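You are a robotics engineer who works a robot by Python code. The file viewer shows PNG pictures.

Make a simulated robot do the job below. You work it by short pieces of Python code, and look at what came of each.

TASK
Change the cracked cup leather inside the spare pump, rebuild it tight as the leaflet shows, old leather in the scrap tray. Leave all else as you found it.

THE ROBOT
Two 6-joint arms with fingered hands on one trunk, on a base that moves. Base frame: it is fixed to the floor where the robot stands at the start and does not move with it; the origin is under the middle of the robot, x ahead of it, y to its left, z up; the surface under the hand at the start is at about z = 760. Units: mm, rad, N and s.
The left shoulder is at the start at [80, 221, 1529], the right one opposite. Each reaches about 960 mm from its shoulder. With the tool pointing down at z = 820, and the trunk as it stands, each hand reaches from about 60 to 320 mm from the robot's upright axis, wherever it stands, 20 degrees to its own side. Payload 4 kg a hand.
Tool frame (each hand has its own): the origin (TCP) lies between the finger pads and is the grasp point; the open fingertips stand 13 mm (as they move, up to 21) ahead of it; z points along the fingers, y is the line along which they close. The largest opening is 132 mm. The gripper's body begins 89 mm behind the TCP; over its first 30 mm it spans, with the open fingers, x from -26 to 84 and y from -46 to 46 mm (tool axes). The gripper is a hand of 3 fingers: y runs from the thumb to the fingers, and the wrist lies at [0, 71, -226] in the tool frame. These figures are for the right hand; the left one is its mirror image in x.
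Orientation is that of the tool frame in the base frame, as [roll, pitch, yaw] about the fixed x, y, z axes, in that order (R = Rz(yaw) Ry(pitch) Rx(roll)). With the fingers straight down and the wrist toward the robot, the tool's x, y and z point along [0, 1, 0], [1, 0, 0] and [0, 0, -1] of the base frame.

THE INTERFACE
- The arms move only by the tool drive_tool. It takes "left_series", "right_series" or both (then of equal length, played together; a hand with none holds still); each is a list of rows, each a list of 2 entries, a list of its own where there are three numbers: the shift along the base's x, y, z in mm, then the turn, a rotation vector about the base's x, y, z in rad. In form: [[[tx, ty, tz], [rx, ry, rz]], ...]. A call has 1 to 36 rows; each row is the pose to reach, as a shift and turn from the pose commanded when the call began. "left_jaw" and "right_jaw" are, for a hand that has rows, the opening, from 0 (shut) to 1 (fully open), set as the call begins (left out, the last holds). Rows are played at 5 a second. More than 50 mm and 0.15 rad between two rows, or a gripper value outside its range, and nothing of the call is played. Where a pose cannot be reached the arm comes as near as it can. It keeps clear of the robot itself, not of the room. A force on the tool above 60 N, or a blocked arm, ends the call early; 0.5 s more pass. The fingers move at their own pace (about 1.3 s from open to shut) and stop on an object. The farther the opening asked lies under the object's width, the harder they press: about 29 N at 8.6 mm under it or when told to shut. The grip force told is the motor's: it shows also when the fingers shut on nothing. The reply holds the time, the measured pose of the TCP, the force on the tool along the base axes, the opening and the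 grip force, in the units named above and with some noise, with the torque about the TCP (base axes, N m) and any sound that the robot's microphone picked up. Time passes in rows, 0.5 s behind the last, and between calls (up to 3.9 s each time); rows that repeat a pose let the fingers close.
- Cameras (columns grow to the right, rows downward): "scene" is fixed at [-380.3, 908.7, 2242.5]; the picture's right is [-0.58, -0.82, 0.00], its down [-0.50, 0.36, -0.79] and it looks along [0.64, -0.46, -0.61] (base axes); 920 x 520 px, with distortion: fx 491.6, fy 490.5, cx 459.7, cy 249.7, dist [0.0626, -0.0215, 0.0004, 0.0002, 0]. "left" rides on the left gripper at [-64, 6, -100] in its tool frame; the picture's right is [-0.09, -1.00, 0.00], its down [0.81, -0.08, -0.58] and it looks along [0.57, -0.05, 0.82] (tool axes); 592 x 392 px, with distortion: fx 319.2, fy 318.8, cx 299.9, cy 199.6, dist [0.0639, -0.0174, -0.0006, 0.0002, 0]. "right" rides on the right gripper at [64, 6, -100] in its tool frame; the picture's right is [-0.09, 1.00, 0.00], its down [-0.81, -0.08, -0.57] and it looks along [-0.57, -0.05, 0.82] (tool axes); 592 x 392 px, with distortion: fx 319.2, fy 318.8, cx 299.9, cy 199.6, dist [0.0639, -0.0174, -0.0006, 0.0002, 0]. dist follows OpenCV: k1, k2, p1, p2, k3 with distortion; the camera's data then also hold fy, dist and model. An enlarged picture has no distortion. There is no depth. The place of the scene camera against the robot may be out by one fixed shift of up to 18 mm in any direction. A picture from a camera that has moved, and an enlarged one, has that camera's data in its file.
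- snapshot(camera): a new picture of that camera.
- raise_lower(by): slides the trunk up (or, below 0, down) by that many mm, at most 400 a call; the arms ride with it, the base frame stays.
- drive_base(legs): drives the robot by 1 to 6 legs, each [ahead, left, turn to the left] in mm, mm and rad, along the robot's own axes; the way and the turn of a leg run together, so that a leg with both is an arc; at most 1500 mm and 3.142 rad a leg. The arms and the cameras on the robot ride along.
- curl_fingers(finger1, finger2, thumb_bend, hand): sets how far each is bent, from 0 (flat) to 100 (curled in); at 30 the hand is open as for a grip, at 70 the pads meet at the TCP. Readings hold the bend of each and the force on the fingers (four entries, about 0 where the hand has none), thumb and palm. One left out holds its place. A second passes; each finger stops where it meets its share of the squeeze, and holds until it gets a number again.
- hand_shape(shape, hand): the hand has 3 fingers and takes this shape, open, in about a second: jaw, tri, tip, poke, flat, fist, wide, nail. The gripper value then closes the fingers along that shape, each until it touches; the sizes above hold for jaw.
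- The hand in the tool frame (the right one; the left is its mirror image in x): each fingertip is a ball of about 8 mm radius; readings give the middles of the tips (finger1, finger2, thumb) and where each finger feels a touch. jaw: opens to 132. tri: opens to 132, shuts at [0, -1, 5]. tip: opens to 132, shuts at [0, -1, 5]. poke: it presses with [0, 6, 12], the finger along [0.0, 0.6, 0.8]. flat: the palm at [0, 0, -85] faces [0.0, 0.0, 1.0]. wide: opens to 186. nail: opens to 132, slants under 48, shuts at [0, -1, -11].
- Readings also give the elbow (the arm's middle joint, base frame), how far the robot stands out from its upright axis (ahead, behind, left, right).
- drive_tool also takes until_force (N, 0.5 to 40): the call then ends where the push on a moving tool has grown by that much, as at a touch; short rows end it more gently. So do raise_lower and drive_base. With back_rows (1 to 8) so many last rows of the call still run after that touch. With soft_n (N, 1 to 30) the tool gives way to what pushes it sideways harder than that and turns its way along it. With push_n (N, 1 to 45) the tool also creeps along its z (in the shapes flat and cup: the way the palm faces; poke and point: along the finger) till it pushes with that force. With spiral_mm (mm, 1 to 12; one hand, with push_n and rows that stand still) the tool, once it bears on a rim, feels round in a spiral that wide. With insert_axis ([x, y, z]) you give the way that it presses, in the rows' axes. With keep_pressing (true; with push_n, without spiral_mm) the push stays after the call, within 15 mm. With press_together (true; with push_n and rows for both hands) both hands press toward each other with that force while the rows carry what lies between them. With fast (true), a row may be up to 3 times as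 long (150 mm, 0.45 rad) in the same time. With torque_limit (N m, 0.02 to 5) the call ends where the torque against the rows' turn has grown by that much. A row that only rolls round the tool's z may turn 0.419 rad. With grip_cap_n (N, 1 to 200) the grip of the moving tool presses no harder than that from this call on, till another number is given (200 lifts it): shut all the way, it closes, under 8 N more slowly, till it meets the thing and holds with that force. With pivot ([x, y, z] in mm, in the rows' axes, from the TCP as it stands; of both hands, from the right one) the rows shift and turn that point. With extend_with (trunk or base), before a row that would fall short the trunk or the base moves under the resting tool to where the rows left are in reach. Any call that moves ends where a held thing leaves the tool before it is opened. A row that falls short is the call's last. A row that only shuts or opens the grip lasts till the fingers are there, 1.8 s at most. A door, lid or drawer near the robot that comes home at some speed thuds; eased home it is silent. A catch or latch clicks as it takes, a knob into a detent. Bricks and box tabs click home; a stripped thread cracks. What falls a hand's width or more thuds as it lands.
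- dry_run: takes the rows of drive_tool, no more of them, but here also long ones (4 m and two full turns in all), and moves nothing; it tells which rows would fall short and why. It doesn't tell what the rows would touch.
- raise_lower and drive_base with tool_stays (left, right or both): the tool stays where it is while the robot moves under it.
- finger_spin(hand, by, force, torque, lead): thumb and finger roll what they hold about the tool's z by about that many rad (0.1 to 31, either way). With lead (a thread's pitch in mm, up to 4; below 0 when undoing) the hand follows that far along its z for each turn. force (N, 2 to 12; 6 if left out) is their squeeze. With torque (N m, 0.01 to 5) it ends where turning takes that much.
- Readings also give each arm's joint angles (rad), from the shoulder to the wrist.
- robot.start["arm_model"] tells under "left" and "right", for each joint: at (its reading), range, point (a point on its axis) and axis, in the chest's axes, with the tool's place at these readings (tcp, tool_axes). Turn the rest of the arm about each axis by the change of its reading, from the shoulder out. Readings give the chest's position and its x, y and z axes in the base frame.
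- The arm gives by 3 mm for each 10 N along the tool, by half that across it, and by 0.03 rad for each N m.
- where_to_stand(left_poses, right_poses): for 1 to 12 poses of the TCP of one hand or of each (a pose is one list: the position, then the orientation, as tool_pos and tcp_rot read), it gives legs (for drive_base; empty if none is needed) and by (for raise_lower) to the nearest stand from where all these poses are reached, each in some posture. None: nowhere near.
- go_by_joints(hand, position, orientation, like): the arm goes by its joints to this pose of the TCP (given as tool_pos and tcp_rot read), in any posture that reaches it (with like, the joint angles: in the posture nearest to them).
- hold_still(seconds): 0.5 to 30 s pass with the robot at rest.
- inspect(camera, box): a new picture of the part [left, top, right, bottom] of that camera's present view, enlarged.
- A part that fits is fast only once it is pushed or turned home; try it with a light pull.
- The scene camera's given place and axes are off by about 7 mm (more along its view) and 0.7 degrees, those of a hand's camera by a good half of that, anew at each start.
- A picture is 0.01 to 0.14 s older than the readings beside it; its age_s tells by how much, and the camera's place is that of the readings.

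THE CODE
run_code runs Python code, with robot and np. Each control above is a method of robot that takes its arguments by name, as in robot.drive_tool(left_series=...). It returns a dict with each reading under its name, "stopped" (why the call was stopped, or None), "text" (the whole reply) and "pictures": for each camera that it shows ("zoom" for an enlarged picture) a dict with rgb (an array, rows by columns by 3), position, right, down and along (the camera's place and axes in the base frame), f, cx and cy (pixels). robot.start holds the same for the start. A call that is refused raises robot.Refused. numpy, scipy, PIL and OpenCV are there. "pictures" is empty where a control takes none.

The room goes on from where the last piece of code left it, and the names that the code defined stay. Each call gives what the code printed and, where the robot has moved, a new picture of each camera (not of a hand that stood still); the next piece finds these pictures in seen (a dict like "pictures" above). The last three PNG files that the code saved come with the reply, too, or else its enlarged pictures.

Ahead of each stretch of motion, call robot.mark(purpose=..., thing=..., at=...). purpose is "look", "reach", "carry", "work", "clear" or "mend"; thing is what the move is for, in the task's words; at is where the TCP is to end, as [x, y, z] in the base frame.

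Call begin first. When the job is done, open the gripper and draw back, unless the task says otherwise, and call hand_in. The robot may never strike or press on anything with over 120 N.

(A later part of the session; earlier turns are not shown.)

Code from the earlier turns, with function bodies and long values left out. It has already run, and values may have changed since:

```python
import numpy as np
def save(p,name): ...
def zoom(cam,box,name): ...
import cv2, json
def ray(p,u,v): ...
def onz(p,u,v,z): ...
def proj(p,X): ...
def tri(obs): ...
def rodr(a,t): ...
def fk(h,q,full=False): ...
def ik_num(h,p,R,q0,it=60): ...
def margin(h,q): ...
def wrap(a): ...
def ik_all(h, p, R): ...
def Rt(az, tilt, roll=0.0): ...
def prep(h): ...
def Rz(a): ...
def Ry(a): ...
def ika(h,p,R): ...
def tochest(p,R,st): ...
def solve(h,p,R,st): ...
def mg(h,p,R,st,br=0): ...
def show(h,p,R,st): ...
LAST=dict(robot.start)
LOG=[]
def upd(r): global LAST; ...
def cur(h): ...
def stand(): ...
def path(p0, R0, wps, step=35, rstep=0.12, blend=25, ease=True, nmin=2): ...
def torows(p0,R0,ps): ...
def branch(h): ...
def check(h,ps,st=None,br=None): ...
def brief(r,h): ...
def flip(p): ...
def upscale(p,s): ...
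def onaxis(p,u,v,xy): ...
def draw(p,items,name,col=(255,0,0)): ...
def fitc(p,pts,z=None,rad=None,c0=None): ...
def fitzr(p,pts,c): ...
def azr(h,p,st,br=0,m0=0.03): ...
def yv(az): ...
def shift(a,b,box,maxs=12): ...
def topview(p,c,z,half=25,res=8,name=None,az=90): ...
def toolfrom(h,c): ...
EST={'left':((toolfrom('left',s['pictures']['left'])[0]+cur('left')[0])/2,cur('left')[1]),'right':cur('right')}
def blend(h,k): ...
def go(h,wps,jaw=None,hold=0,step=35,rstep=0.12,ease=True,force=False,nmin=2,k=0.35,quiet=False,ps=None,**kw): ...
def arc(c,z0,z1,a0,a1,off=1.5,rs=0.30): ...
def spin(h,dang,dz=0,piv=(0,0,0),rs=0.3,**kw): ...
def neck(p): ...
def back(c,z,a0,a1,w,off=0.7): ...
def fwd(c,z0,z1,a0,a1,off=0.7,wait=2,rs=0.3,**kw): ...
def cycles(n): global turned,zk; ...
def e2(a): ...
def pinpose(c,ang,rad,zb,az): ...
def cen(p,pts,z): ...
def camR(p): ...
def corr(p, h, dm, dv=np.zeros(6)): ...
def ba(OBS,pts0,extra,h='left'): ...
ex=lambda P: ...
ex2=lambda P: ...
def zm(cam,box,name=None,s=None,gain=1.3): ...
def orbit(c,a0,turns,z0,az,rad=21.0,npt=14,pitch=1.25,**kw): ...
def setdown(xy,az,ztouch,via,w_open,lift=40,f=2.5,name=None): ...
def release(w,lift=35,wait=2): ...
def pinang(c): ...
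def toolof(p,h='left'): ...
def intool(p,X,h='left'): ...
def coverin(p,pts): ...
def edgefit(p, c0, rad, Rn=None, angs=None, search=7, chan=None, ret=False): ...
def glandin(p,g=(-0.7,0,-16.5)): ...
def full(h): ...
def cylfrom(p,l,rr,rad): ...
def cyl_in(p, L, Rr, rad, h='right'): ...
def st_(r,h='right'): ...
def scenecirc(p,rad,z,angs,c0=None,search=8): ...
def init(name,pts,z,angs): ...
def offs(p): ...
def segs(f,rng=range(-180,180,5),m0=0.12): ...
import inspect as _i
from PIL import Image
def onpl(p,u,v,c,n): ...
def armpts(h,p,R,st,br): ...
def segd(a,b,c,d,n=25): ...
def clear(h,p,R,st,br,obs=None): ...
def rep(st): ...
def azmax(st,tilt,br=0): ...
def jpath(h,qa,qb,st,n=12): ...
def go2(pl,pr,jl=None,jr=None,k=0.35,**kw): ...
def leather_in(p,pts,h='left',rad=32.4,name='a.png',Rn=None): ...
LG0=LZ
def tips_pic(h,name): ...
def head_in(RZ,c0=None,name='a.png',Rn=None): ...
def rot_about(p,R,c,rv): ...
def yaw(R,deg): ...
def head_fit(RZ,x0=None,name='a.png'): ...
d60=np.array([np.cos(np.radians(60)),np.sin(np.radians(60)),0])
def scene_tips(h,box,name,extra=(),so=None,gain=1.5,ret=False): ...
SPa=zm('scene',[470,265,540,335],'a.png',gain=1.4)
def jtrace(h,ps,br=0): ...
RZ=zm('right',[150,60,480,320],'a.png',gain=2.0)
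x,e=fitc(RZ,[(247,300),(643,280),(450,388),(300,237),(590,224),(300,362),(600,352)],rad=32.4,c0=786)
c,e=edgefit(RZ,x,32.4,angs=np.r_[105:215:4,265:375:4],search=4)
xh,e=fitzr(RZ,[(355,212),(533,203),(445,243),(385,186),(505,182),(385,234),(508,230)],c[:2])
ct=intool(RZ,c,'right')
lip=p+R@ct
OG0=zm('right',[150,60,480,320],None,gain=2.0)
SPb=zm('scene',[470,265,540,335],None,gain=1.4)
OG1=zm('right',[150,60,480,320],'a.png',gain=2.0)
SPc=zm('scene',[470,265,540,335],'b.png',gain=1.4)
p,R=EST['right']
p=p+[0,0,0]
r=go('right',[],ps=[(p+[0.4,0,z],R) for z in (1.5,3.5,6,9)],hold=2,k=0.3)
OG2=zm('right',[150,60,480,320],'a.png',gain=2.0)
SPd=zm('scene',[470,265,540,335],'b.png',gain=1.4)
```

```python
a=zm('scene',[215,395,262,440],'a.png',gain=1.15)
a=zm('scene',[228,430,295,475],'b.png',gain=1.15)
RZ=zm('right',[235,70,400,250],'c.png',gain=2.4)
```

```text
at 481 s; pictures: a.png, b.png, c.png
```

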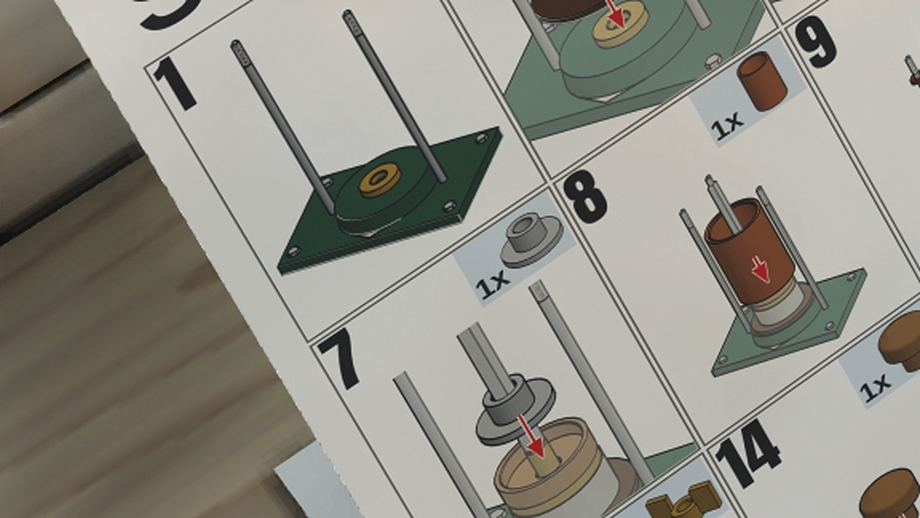

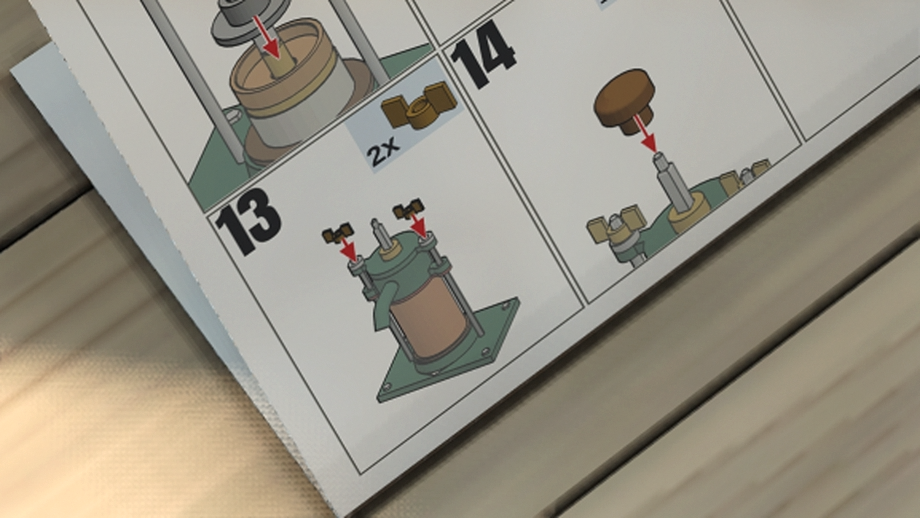

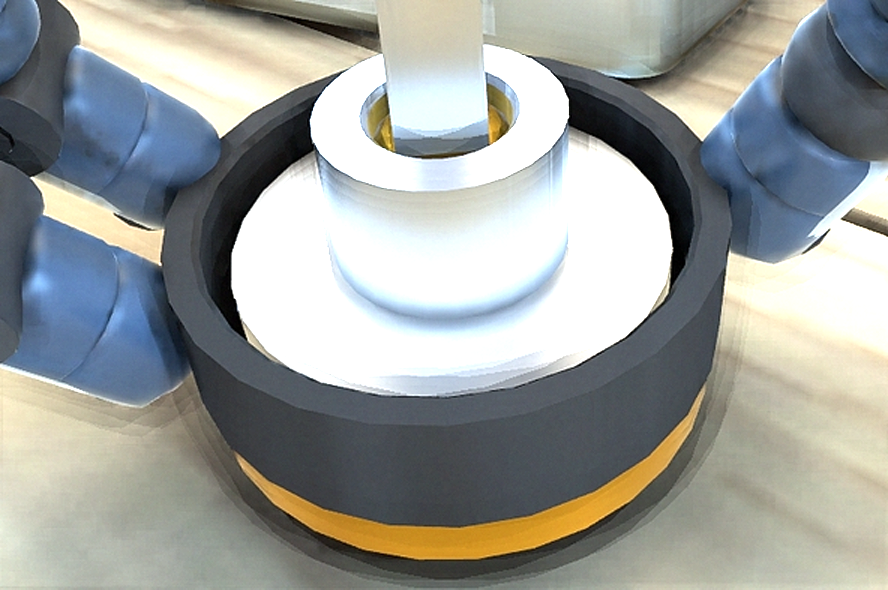

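```python
p,R=EST['right']; print(p)
robot.mark(purpose='mend',thing='piston rod',at=(p+[0,0,-9]).tolist())
r=go('right',[],ps=[(p+[0,0,-z],R) for z in (1.5,3,4.5,6,7.5,9)],hold=2,k=0.3); st_(r); print(r.get('right_touch'))
OG3=zm('right',[150,60,480,320],'a.png',gain=2.0); SPe=zm('scene',[470,265,540,335],'b.png',gain=1.4); print('rod tip',shift(SPa,SPe,(374,100,400,135),40))
```

```text
[690.56 -33.56 793.94]
rows 8 margin 0.96 err [ 2.64 -0.34  3.16] [ 1. -1.  1.]
t 482.6 stop None | pos [693.2 -33.9 788.1] x [-0.44 -0.77 -0.46] z [ 0.23  0.39 -0.89] F [2.1, 0.6, 2.7] T [-0.06, 0.04, 0.02] w 57.2 gf 6.6 ff [4.1, 2.7, 0.1, 0.1, 7.2, 0.1]
   > right joints allow a turn about the tool's z of: [5.236, -0.873]
   tips [[12.2, 35.4, 5.1], [-12.3, 35.2, 4.3], [-0.5, -37.7, 4.2]] mean [0.95, 0.94, 2.7]
[[9.3, 31.0, 4.5], [-10.0, 28.9, 4.8], [1.0, -31.1, 3.3]]
rod tip (array([-21,  40]), -1)
at 483 s; pictures: scene, right, a.png, b.png
```

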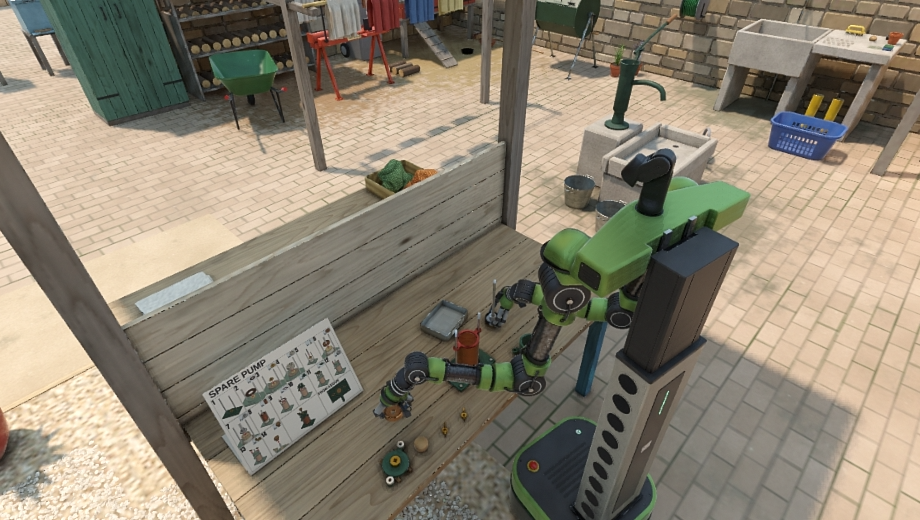

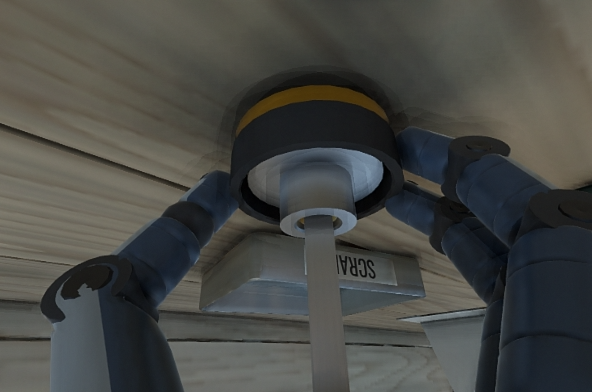

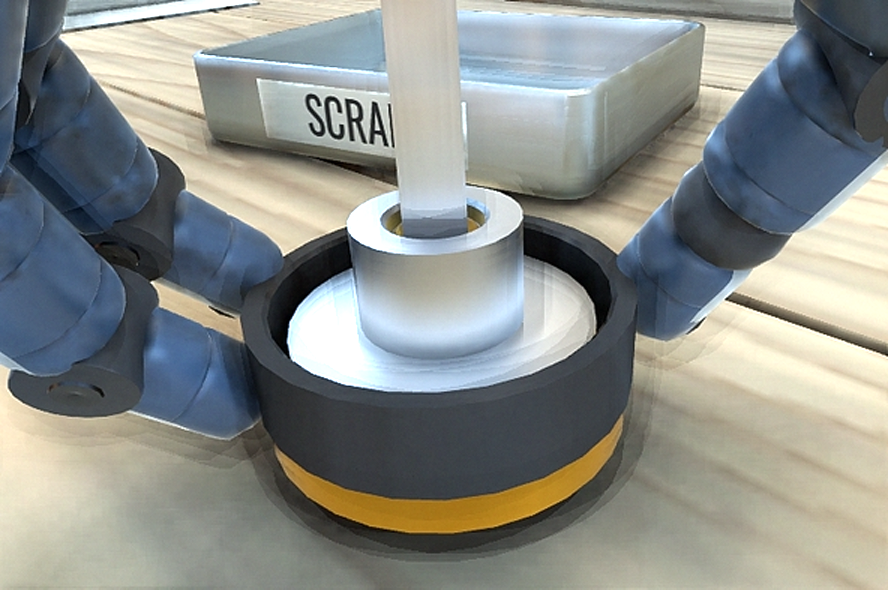

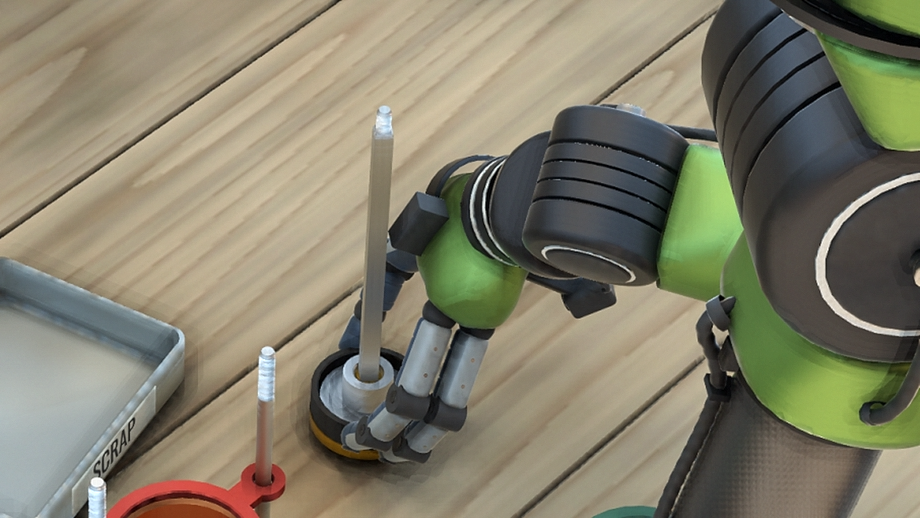

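```python
RZ=zm('right',[285,200,350,245],'a.png',gain=1.7)
for n in ['z1','z2','z3','za','A1','A2','A3','A4']:
    p_=globals()[n]; print(n,p_['rgb'].shape,np.round(p_['position']),round(p_['f']))
ims=[cv2.resize(globals()[n]['rgb'],(600,380)) for n in ['z1','z2','z3','za','A1','A2']]
Image.fromarray(np.concatenate([np.concatenate(ims[:3],1),np.concatenate(ims[3:],1)],0)).save('b.png')
a=zm('scene',[318,328,345,356],'c.png',gain=1.2)
```

```text
z1 (518, 920, 3) [-380.  909. 2242.] 4628
z2 (518, 920, 3) [-380.  909. 2242.] 3948
z3 (518, 920, 3) [-380.  909. 2242.] 805
za (393, 592, 3) [ 401.  402. 1142.] 525
A1 (590, 888, 3) [ 401.  402. 1142.] 1531
A2 (590, 888, 3) [ 401.  402. 1142.] 1510
A3 (590, 888, 3) [ 401.  402. 1142.] 1568
A4 (590, 888, 3) [ 401.  402. 1142.] 1525
at 483 s; pictures: a.png, b.png, c.png
```

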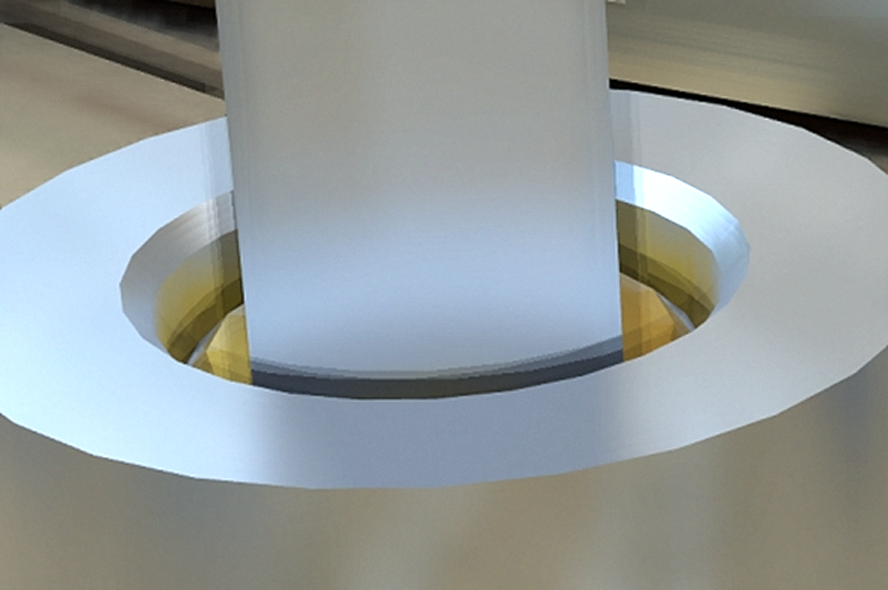

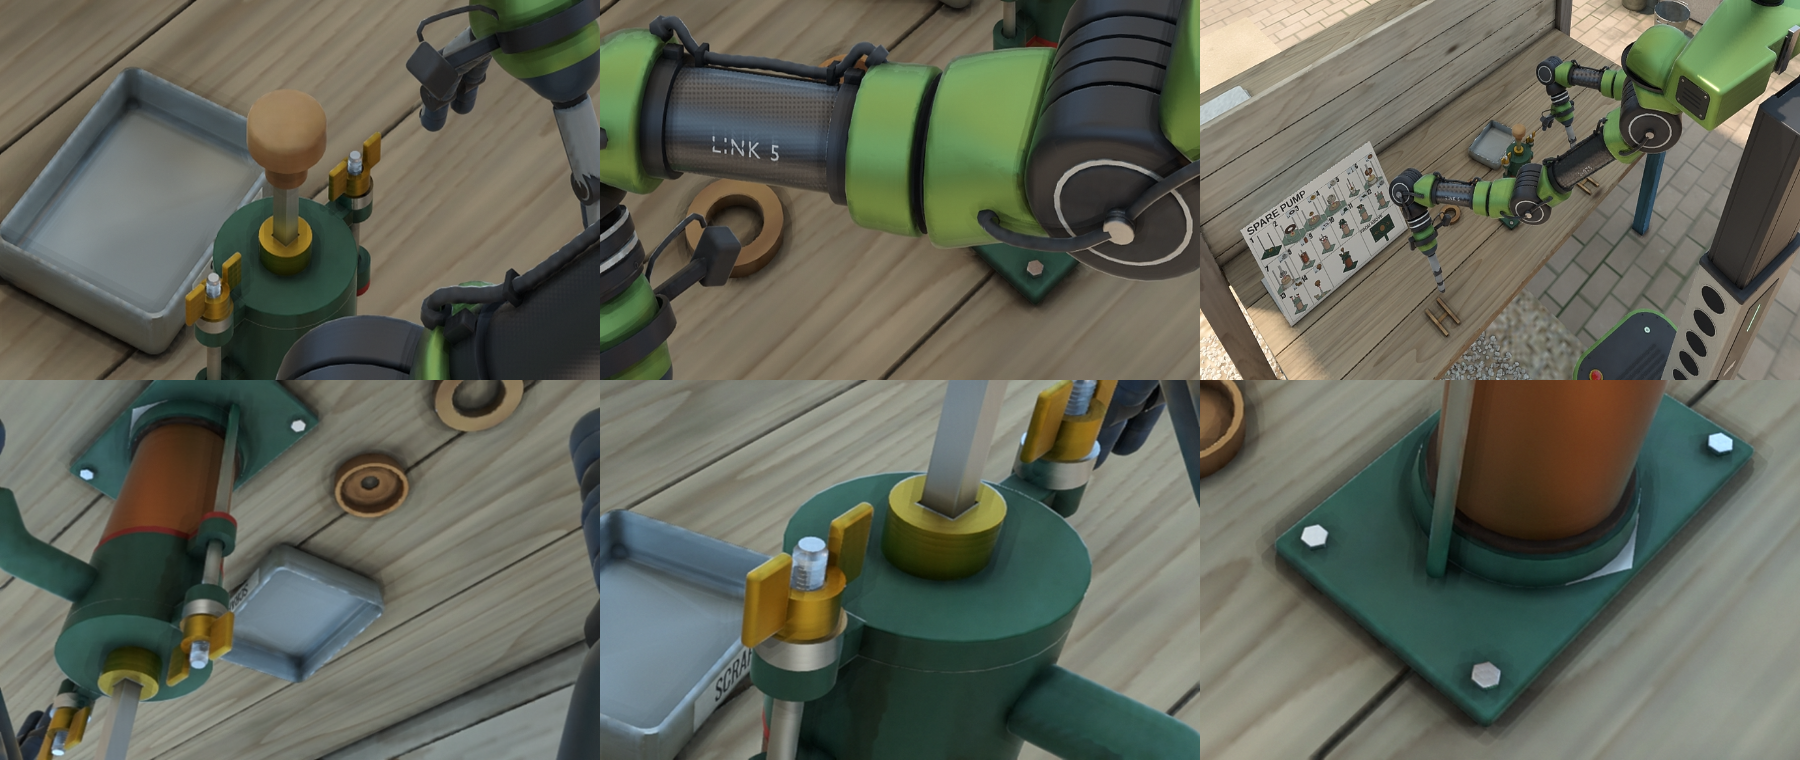

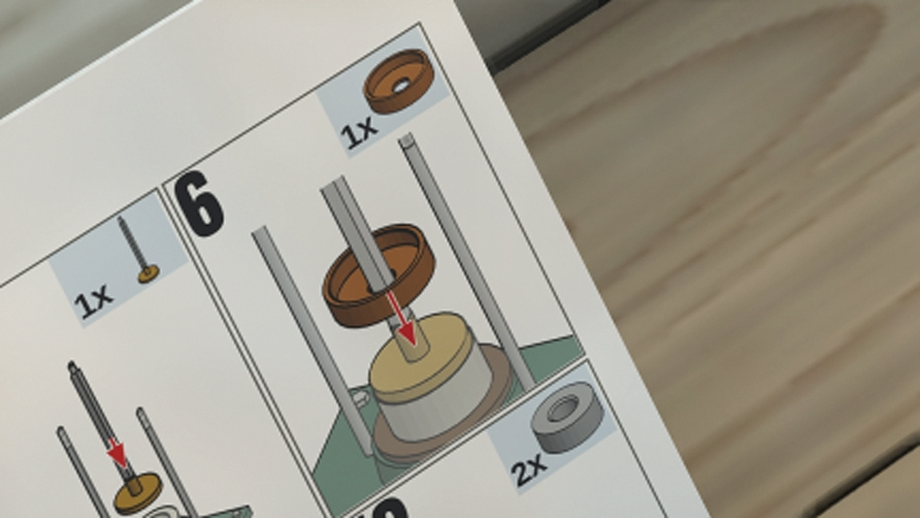

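```python
x0,y0,hd,_=stand(); PX=np.array([692,-31.])
for cz in (1366,1420,1470,1520,1560):
    st=(x0,y0,hd,cz)
    print(cz,'left top',[segs(lambda a:mg('left',np.r_[PX,968],Rt(a,0,0),st,br),m0=.05) for br in (0,1)],
      'right hub',segs(lambda a:mg('right',np.r_[PX,803],Rt(a,19.5,180),st,0),m0=.05),
      'left lea',segs(lambda a:min(mg('left',np.r_[PX,785],Rt(a,22,0),st,0),mg('left',np.r_[PX,1010],Rt(a,22,0),st,0)),m0=.05),
      'left tray',segs(lambda a:(mg('left',(790,110,780),Rt(a,22,0),st,0) if clear('left',(790,110,780),Rt(a,22,0),st,0)>68 else -1),m0=.05),
      'right tray',segs(lambda a:mg('right',(790,110,780),Rt(a,25,180),st,0),m0=.05))
for l in LOG:
    if 15<l['t']<60 and 'left_torque' in l and l.get('left_gripper_force',0)>3: print(l['t'],(l['stopped'] or '')[:60],l['left_torque'],l['left_contact_force'],l['left_gripper_force'],l['left_grip_width'])
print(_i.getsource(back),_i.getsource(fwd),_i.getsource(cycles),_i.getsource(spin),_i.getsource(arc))
```

```text
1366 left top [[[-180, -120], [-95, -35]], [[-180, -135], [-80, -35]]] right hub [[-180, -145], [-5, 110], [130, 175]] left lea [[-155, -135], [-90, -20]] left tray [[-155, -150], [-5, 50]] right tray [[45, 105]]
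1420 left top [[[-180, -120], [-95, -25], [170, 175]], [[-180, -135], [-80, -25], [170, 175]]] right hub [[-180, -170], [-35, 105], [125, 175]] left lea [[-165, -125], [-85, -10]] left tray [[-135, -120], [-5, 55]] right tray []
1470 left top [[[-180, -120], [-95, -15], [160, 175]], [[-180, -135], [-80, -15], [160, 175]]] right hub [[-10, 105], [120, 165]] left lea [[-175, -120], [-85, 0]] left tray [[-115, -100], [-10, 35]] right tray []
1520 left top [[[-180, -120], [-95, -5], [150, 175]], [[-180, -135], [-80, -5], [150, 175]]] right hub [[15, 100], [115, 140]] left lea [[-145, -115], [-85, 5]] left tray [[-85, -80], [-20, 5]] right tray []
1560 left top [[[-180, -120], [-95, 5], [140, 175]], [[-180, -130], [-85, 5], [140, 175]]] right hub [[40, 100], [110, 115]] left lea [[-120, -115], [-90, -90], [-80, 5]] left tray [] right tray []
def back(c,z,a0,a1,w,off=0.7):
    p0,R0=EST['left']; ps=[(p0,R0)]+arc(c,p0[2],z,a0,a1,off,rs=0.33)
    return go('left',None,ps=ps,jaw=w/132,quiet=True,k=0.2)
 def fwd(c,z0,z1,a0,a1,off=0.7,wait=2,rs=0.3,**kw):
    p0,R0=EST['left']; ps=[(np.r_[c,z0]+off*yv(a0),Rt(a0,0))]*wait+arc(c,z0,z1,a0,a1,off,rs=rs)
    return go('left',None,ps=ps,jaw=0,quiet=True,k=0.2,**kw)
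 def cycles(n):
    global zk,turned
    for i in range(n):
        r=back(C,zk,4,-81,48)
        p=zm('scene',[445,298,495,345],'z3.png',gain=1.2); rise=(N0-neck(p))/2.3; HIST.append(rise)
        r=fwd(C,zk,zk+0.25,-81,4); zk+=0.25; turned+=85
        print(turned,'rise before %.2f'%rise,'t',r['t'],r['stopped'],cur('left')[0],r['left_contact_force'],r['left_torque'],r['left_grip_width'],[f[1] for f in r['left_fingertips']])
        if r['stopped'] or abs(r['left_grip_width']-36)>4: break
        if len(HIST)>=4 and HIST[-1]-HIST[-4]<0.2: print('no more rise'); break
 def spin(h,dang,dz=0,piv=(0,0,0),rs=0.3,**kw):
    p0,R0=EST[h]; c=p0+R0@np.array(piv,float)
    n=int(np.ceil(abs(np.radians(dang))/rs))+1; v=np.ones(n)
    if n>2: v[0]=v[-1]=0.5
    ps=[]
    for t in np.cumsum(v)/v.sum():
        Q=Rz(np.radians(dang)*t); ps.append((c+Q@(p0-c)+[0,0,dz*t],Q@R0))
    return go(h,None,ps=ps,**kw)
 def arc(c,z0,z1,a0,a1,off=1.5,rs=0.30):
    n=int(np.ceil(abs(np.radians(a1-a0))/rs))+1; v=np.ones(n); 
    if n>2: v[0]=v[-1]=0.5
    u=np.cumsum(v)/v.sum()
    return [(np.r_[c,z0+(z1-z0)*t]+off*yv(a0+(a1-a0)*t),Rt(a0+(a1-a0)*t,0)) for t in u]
at 483 s; pictures: none, as the robot has not moved
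```

```python
for cz in (1490,1510,1530):
    st=(x0,y0,hd,cz); ok=[a for a in range(-110,15) if mg('left',np.r_[PX,968],Rt(a,0,0),st,0)>0.04]
    print(cz,min(ok),max(ok),'right hub',mg('right',np.r_[PX,803],Rt(60,19.5,180),st,0).round(2),'left tray',segs(lambda a:(mg('left',(785,120,780),Rt(a,22,0),st,0) if clear('left',(785,120,780),Rt(a,22,0),st,0)>68 else -1),m0=.05))
for l in LOG[:60]:
    if 'left_torque' in l and l.get('left_gripper_force',0)>3 and l['t']<110: print(l['t'],(l['stopped'] or '')[:50],l['left_torque'],l['left_gripper_force'],end=' | ')
p,R=EST['left']
robot.mark(purpose='mend',thing='new cup leather',at=[p[0],p[1],777.5])
r=go('left',[(np.r_[p[:2],790],R,14),(np.r_[p[:2],783],R,5),(np.r_[p[:2],774],R,2.5)],until_force=2.0); st_(r,'left')
LZ=zm('left',[130,60,470,320],'a.png',gain=1.3)
for bx in [(340,195,540,260),(340,455,540,510)]: print(shift(LG0,LZ,bx,25))
```

```text
1490 -98 -8 right hub 0.67 left tray [[-105, -90], [-5, 25]]
1510 -99 -4 right hub 0.58 left tray [[-95, -80], [-10, 15]]
1530 -99 1 right hub 0.46 left tray [[-80, -75], [-15, 0]]
70.1  [0.01, 0.05, -0.02] 20.0 | 72.3  [-0.1, 0.0, 0.0] 28.0 | 77.9  [-0.16, 0.01, -0.04] 28.9 | 83.4  [-0.18, -0.1, -0.07] 29.2 | 88.2  [-0.21, -0.03, -0.03] 29.0 | 93.9  [-0.19, -0.03, -0.04] 28.6 | 99.6  [-0.07, -0.01, -0.02] 28.9 | 104.4  [-0.25, -0.03, -0.05] 29.0 | 109.3  [-0.17, -0.01, -0.05] 28.5 | rows 10 margin 0.47 err [ 0.2 -1.7  5. ] [-2.  0. -0.]
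t 486.1 stop stopped in row 10 (left hand): the force on the tool changed by as much as was asked; the commanded pose now lies on the row's line, as far along as the tool got | pos [520.6 522.5 779. ] x [ 0.97 -0.05  0.24] z [ 0.24 -0.01 -0.97] F [0.5, -0.3, -0.3] T [-0.03, 0.0, -0.01] w 57.8 gf 3.9 ff [2.6, 1.8, 0.0, 0.1, 4.1, 0.0]
   > left joints allow a turn about the tool's z of: [0.349, -1.745]
   > stopped in row 10 (left hand): the force on the tool changed by as much as was asked; the commanded pose now lies on the row's line, as far along as the tool got
   tips [[-11.7, 38.2, 4.5], [12.0, 36.5, 4.8], [0.2, -38.3, 4.6]] mean None
(array([-0.88,  0.01]), 0.967)
(array([-2.87,  0.78]), 0.922)
at 486 s; pictures: scene, left, a.png
```

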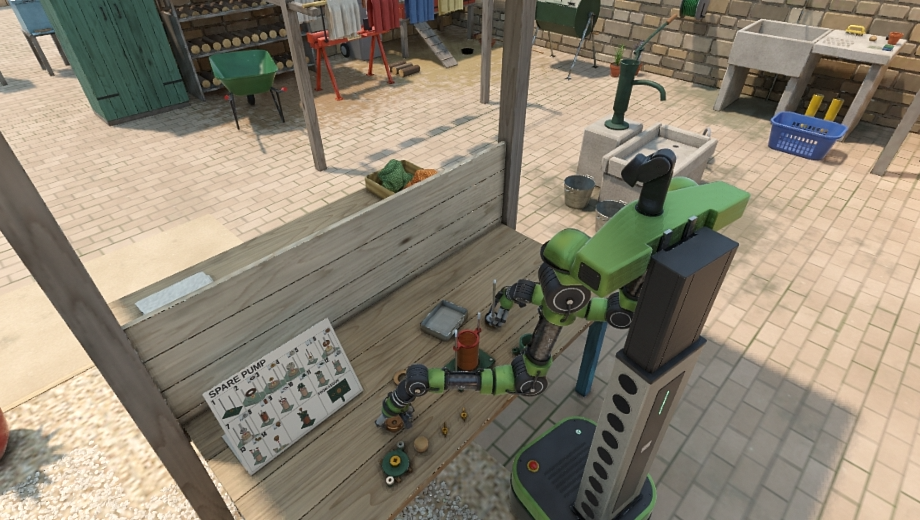

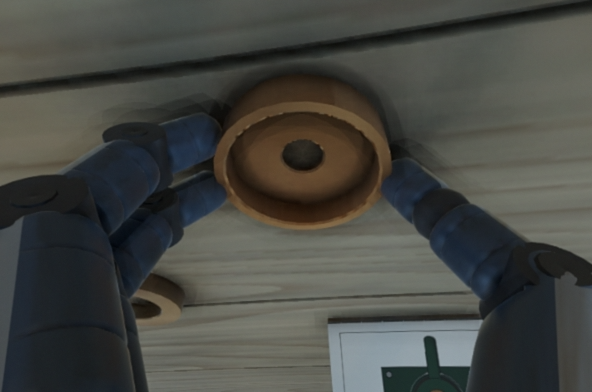

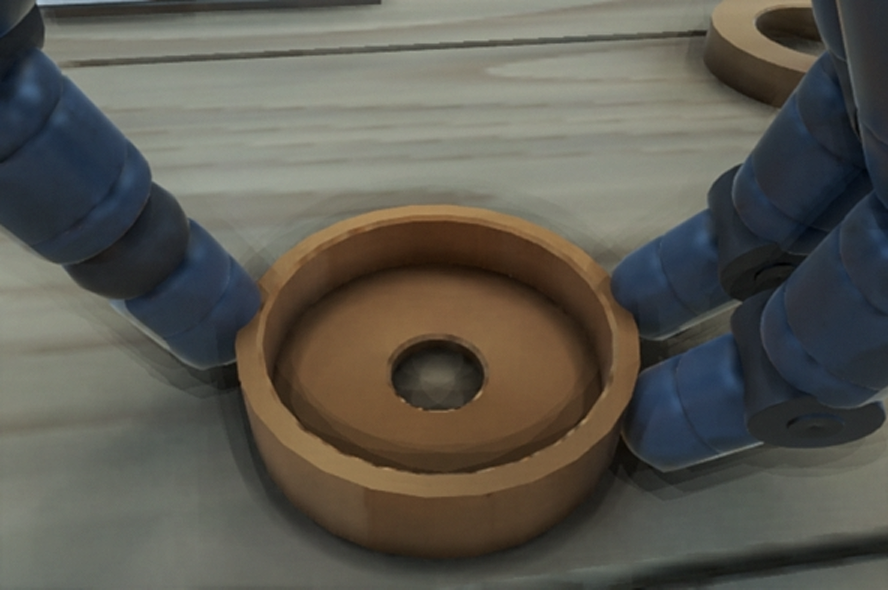

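```python
pl0,Rl0=EST['left']; LEA_AT=(pl0.copy(),Rl0.copy())
pr0,Rr0=EST['right']; G=pr0+Rr0@np.array([0,0,4.7]); RHB=Rt(60,21,180)
pl_=[(pl0,Rl0)]*3+path(pl0,Rl0,[(pl0+[0,0,25],Rl0,12),(pl0+[10,-30,125],Rt(-10,6,0),30)])
pr_=[(pr0,Rr0)]*3+path(pr0,Rr0,[(pr0+[0,0,14],Rr0,7),(G+[0,0,34]-RHB@np.array([0,0,4.7])-d60*2,RHB,7)])
robot.mark(purpose='clear',thing='new cup leather',at=pl_[-1][0].tolist())
r=go2(pl_,pr_,jl=82/132,jr=76/132)
robot.mark(purpose='reach',thing='piston rod',at=(EST['left'][0]+[0,0,142]).tolist())
r=upd(robot.raise_lower(by=142,tool_stays='right')); brief(r,'right'); print(stand(),cur('left')[0])
EST['left']=cur('left'); blend('right',0.6)
RZ=zm('right',[200,40,430,230],'a.png',gain=1.8)
a=zm('scene',[470,265,540,335],'b.png',gain=1.4)
```

```text
left err [ 0.4  0.4 -0.3]
t 489.4 stop None | pos [531.  492.9 903.7] x [ 0.98 -0.17  0.1 ] z [ 0.1  -0.02 -0.99] F [-0.1, -0.8, -0.4] T [0.03, -0.01, -0.01] w 81.3 gf 0.1 ff [0.0, 0.1, 0.0, 0.1, 0.0, 0.1]
   > left joints allow a turn about the tool's z of: [0.175, -1.047]
   > right joints allow a turn about the tool's z of: [1.396, -0.873]
right err [1.41 1.21 2.31]
t 489.4 stop None | pos [692.  -33.8 822.4] x [-0.47 -0.81 -0.36] z [ 0.18  0.31 -0.93] F [-0.2, 0.2, 0.2] T [0.03, -0.04, -0.02] w 74.7 gf 0.0 ff [0.0, 0.0, 0.0, 0.0, 0.0, 0.0]
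   > left joints allow a turn about the tool's z of: [0.175, -1.047]
   > right joints allow a turn about the tool's z of: [1.396, -0.873]
t 492.3 stop None | pos [692.3 -34.4 821.1] x [-0.47 -0.81 -0.36] z [ 0.18  0.31 -0.93] F [0.2, 0.2, 0.2] T [0.0, -0.03, -0.03] w 74.7 gf 0.1 ff [0.1, 0.0, 0.0, 0.0, 0.1, 0.0]
(173.1, -110.7, np.float64(0.0018999977136716188), 1506.4) [ 531.8  493.9 1045.7]
at 492 s; pictures: scene, right, left, a.png, b.png
```

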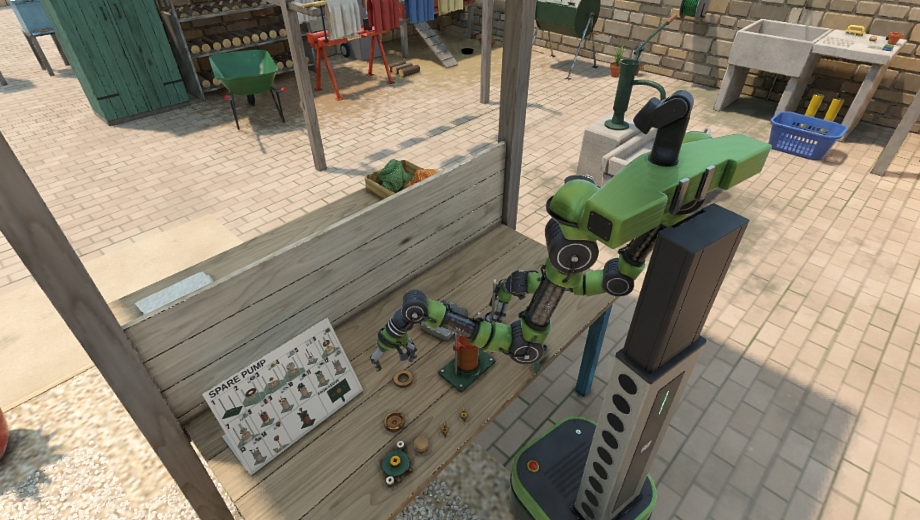

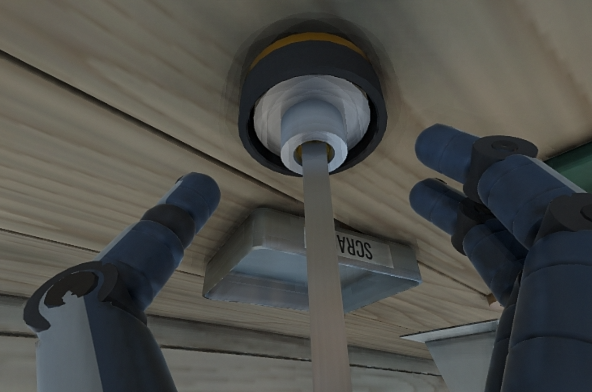

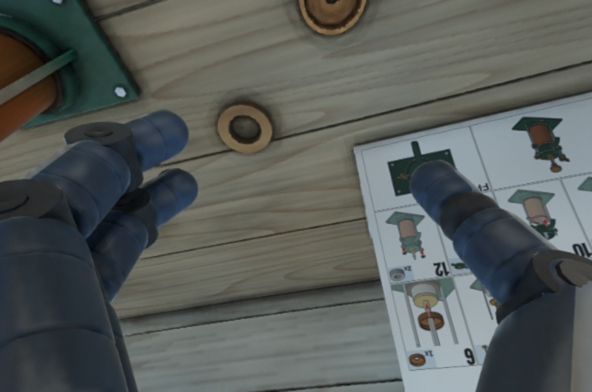

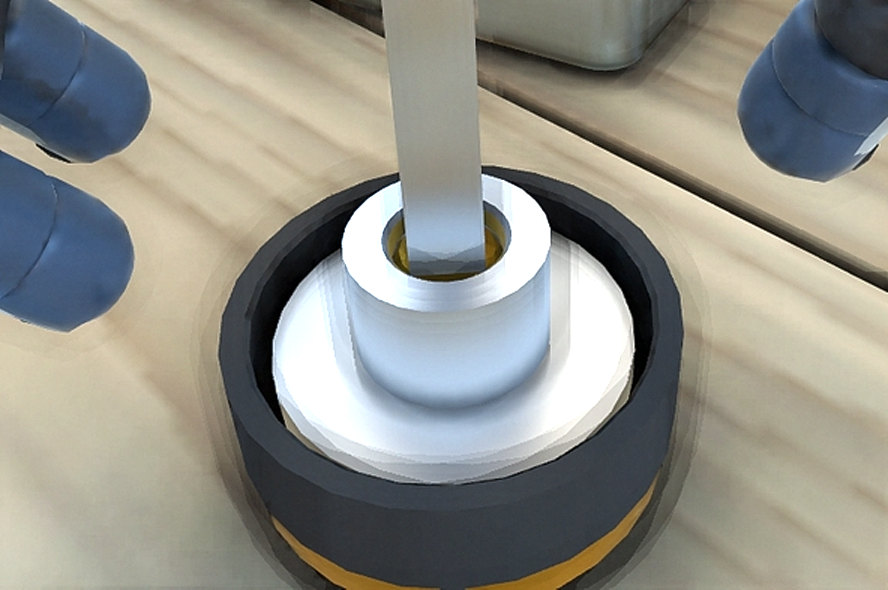

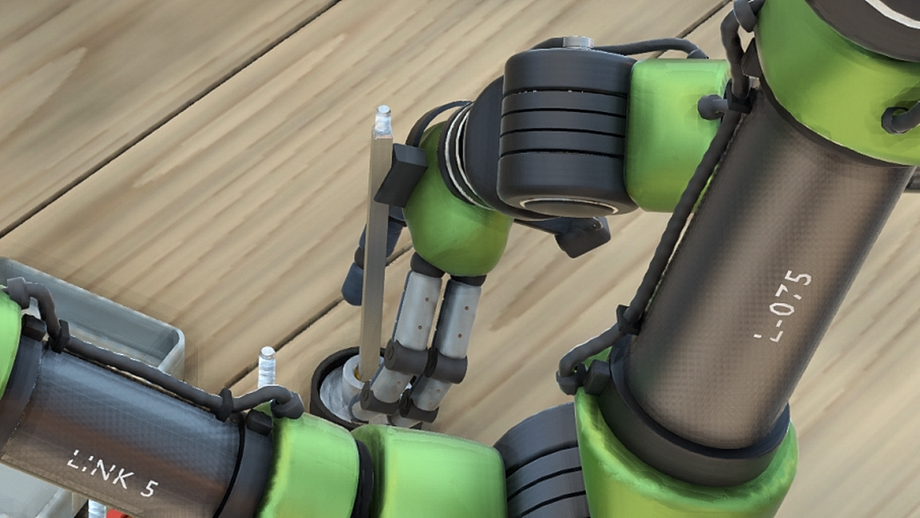

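```python
a=zm('left',[385,270,480,345],'b.png',gain=1.5)
def hub_in(RZ,pts,name='a.png',rad=14.0):
    t,R=toolof(RZ,'right'); az=np.degrees(np.arctan2(R[1,2],R[0,2]))
    x,e=fitc(RZ,pts,rad=rad,c0=801) if len(np.shape(pts))==2 else (t+R@np.array(pts),0)
    c,e=edgefit(RZ,x,rad,angs=az+np.r_[35:325:4],search=4)
    if name: draw(RZ,[(c,rad)],name)
    return intool(RZ,c,'right'),e
ht,e=hub_in(RZ,[(342,245),(552,237),(448,311),(372,190),(520,188),(375,293),(520,290)]); p,R=EST['right']; print(ht,e,p+R@ht)
x,e=fitc(RZ,[(219,350),(683,335),(452,511),(290,218),(600,198),(290,460),(620,455)],rad=32.4,c0=789); c,e=edgefit(RZ,x,32.4,angs=np.r_[105:375:4],search=4)
lt=intool(RZ,c,'right'); print('lip',lt,e,p+R@lt)
```

```text
[ 4.15  1.48 19.49] 0.21 [692.12 -31.05 801.34]
lip [ 9.05  1.51 31.69] 0.24 [692.   -31.22 788.19]
at 492 s; pictures: b.png, a.png
```

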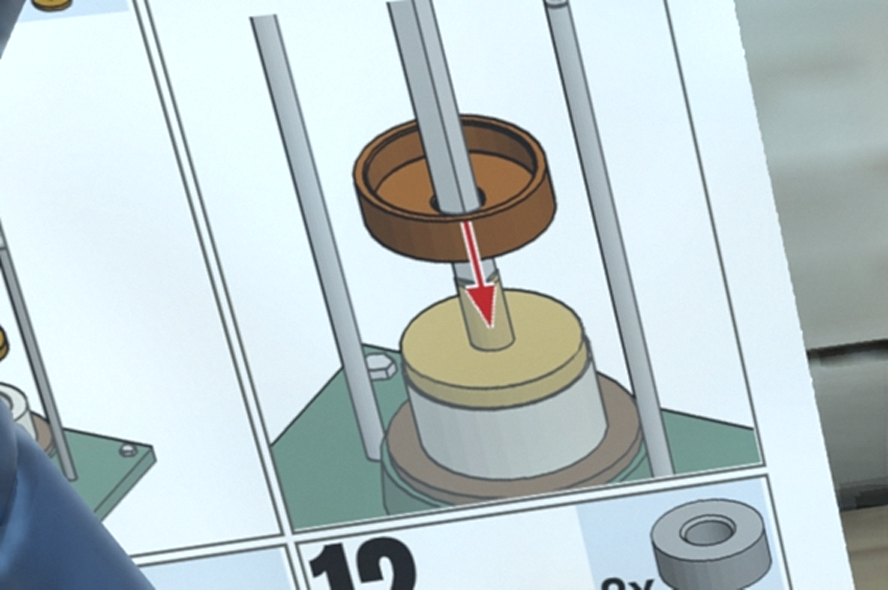

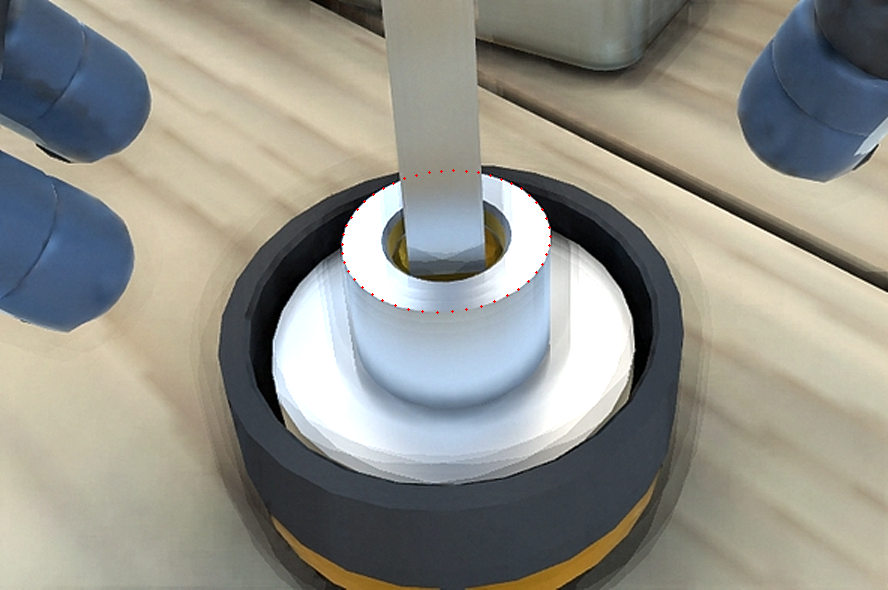

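```python
p,R=EST['right']; hub=p+R@ht; RHB=Rt(60,20,180)
def hubpose(dz): return hub+[0,0,dz]-RHB@np.array([0,0.7,4.6])     # dz: thumb's centre against the hub's top
robot.mark(purpose='reach',thing='follower',at=hubpose(-3).tolist())
r=go('right',[],ps=[(p,R),(hubpose(13),RHB),(hubpose(10),RHB),(hubpose(7),RHB),(hubpose(4),RHB),(hubpose(1.5),RHB)],jaw=29/132,k=0.15); st_(r)
RZ=zm('right',[200,80,430,270],'a.png',gain=1.8)
p,R=EST['right']; ht2,e=hub_in(RZ,R.T@(hub-p)); print(ht2,e,p+R@ht2)
for t in LAST['right_fingertips']:
    w=R@(np.array(t)-ht2); print('tip rel hub top: ahead %.1f side %.1f up %.1f  r %.1f'%(w@d60,w@R[:,1],w[2],np.hypot(*w[:2])))
```

```text
rows 6 margin 0.63 err [ 1.06 -0.33 -0.16] [-2.  2.  1.]
t 495.1 stop None | pos [693.  -33.1 807. ] x [-0.47 -0.81 -0.34] z [ 0.17  0.29 -0.94] F [0.4, -0.4, -0.5] T [0.0, 0.0, -0.02] w 28.0 gf 0.1 ff [0.0, 0.0, 0.1, 0.0, 0.1, 0.0]
   > right joints allow a turn about the tool's z of: [5.061, -0.698]
   tips [[12.6, 21.2, 5.9], [-12.5, 23.2, 5.3], [-0.3, -23.8, 4.2]] mean None
[0.41 1.35 5.43] 0.19 [691.66 -30.87 801.89]
tip rel hub top: ahead -11.3 side 19.8 up -4.6  r 22.8
tip rel hub top: ahead 12.1 side 21.8 up 4.5  r 25.0
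tip rel hub top: ahead 0.2 side -25.2 up 1.4  r 25.2
at 495 s; pictures: scene, right, a.png
```

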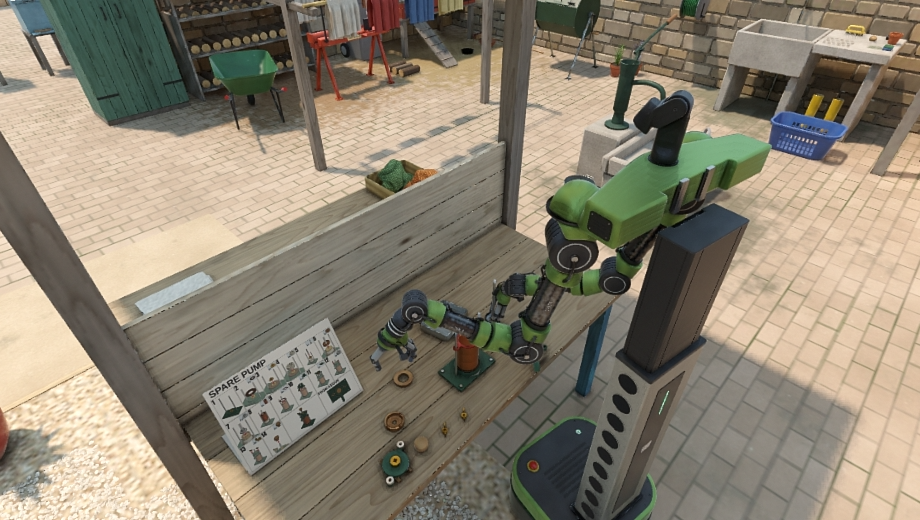

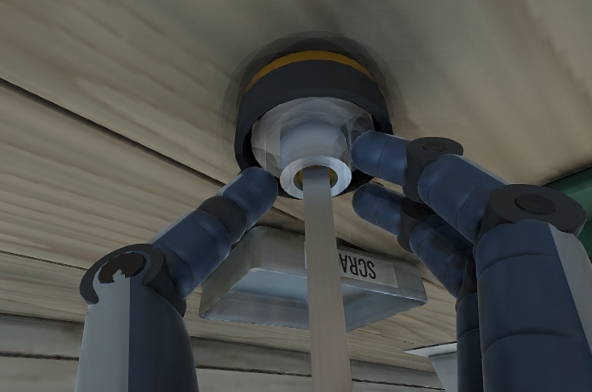

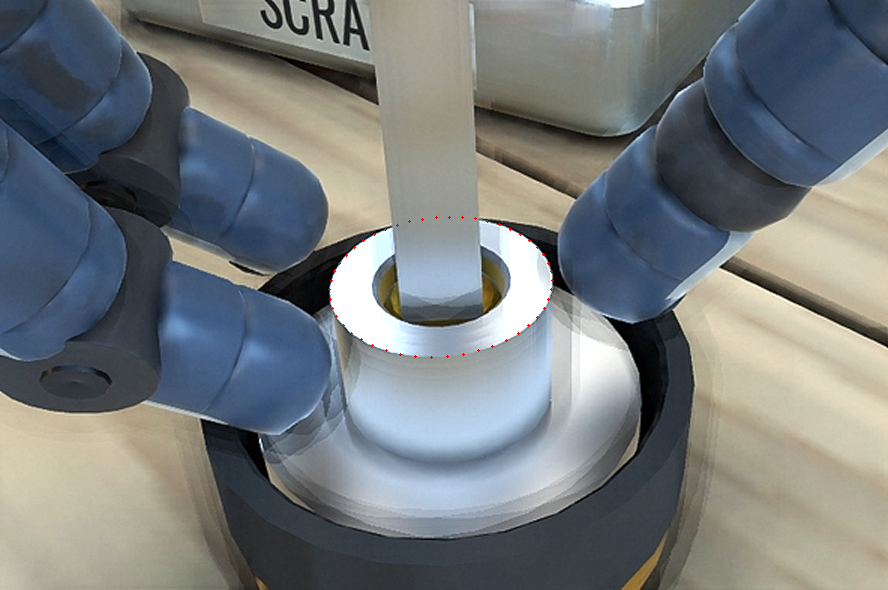

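```python
p,R=EST['right']; hub=p+R@ht2
r=go('right',[],ps=[(hubpose(z),RHB) for z in (1.2,0.2,-0.8,-1.8,-2.8,-3.8,-4.6,-4.6)],jaw=25/132,k=0.15,until_force=1.8); st_(r); print(r.get('right_touch'))
RZ=zm('right',[200,80,430,270],'a.png',gain=1.8)
p,R=EST['right']; ht3,e=hub_in(RZ,R.T@(hub-p)); print(ht3,e,p+R@ht3)
for t in LAST['right_fingertips']:
    w=R@(np.array(t)-ht3); print('tip rel hub top: ahead %.1f side %.1f up %.1f  r %.1f'%(w@d60,w@R[:,1],w[2],np.hypot(*w[:2])))
```

```text
rows 8 margin 0.60 err [ 0.52 -1.22  5.38] [-2.  2. -1.]
t 496.4 stop stopped in row 4 (right hand): the force on the tool changed by as much as was asked; the commanded pose now lies on the row's line, as far along as the tool got | pos [692.  -33.8 807. ] x [-0.47 -0.81 -0.34] z [ 0.17  0.29 -0.94] F [2.9, -0.8, 1.2] T [0.02, -0.05, -0.02] w 23.1 gf 7.1 ff [1.9, 0.4, 0.1, 0.0, 4.6, 0.0]
   > right joints allow a turn about the tool's z of: [5.061, -0.698]
   > stopped in row 4 (right hand): the force on the tool changed by as much as was asked; the commanded pose now lies on the row's line, as far along as the tool got
   tips [[11.7, 17.9, 4.1], [-12.3, 15.0, 3.8], [0.0, -19.1, 3.3]] mean None
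[[8.9, 12.4, 5.4], [-8.0, 9.7, 8.8], [3.2, -13.6, 4.7]]
[-3.14  1.66 10.03] 0.48 [693.75 -27.46 798.64]
tip rel hub top: ahead -15.9 side 16.2 up 0.5  r 22.8
tip rel hub top: ahead 6.5 side 13.3 up 9.0  r 14.8
tip rel hub top: ahead -5.3 side -20.8 up 5.3  r 21.4
at 496 s; pictures: scene, right, a.png
```

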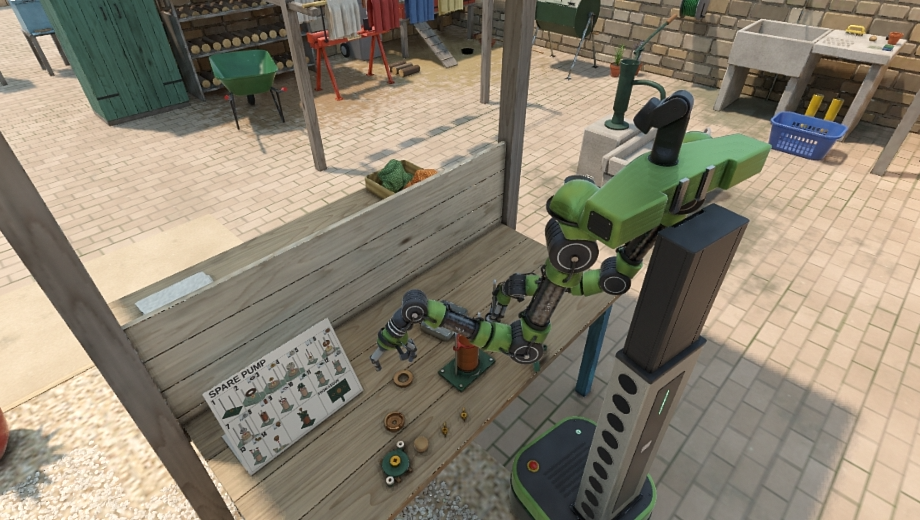

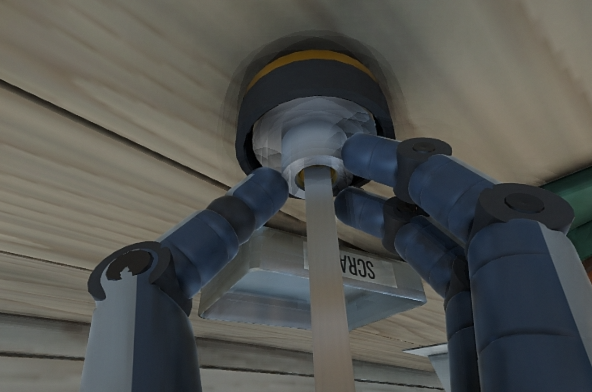

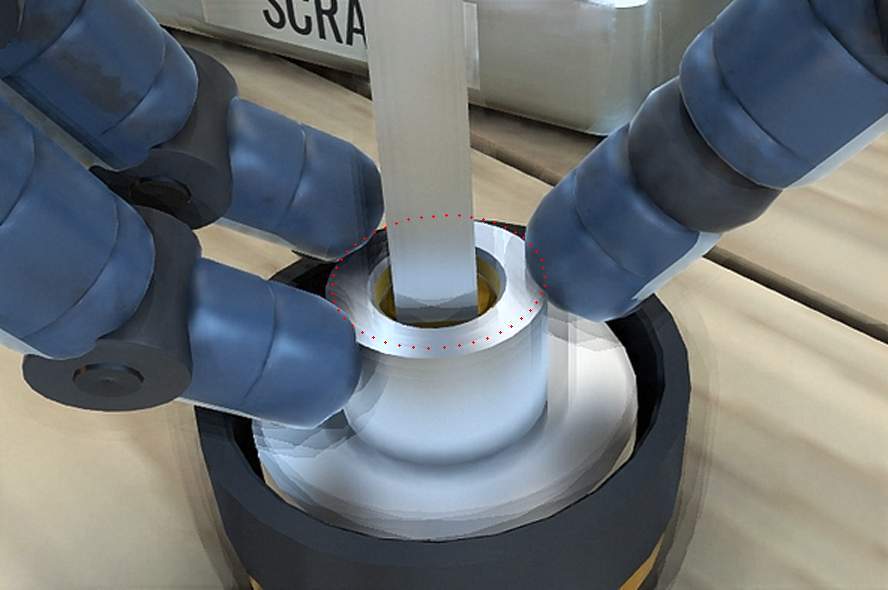

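```python
r=go('right',[],hold=2,jaw=29/132,k=0.0,quiet=True)
EST['right']=(hubpose(1.4),RHB)
r=go('right',[],ps=[(hubpose(z),RHB) for z in (0.4,-0.6,-1.6,-2.6,-3.6,-4.4,-4.4)],k=0.15,until_force=2.0); st_(r); print(r.get('right_touch'))
RZ=zm('right',[200,80,430,270],'a.png',gain=1.8)
```

```text
rows 7 margin 0.60 err [-0.58 -0.62 -0.02] [-1.  3.  1.]
t 499.8 stop stopped in row 7 (right hand): the force on the tool changed by as much as was asked; the commanded pose now lies on the row's line, as far along as the tool got | pos [690.9 -33.2 801.8] x [-0.47 -0.81 -0.34] z [ 0.17  0.3  -0.94] F [0.8, -0.3, 2.5] T [0.0, 0.04, -0.02] w 29.0 gf 0.0 ff [2.6, 0.0, 0.0, 0.1, 0.0, 0.0]
   > right joints allow a turn about the tool's z of: [5.061, -0.698]
   > stopped in row 7 (right hand): the force on the tool changed by as much as was asked; the commanded pose now lies on the row's line, as far along as the tool got
   tips [[12.2, 20.8, 4.7], [-12.0, 22.0, 5.3], [0.3, -22.8, 4.3]] mean None
[[16.1, 21.6, 14.1], None, None]
at 500 s; pictures: scene, right, a.png
```

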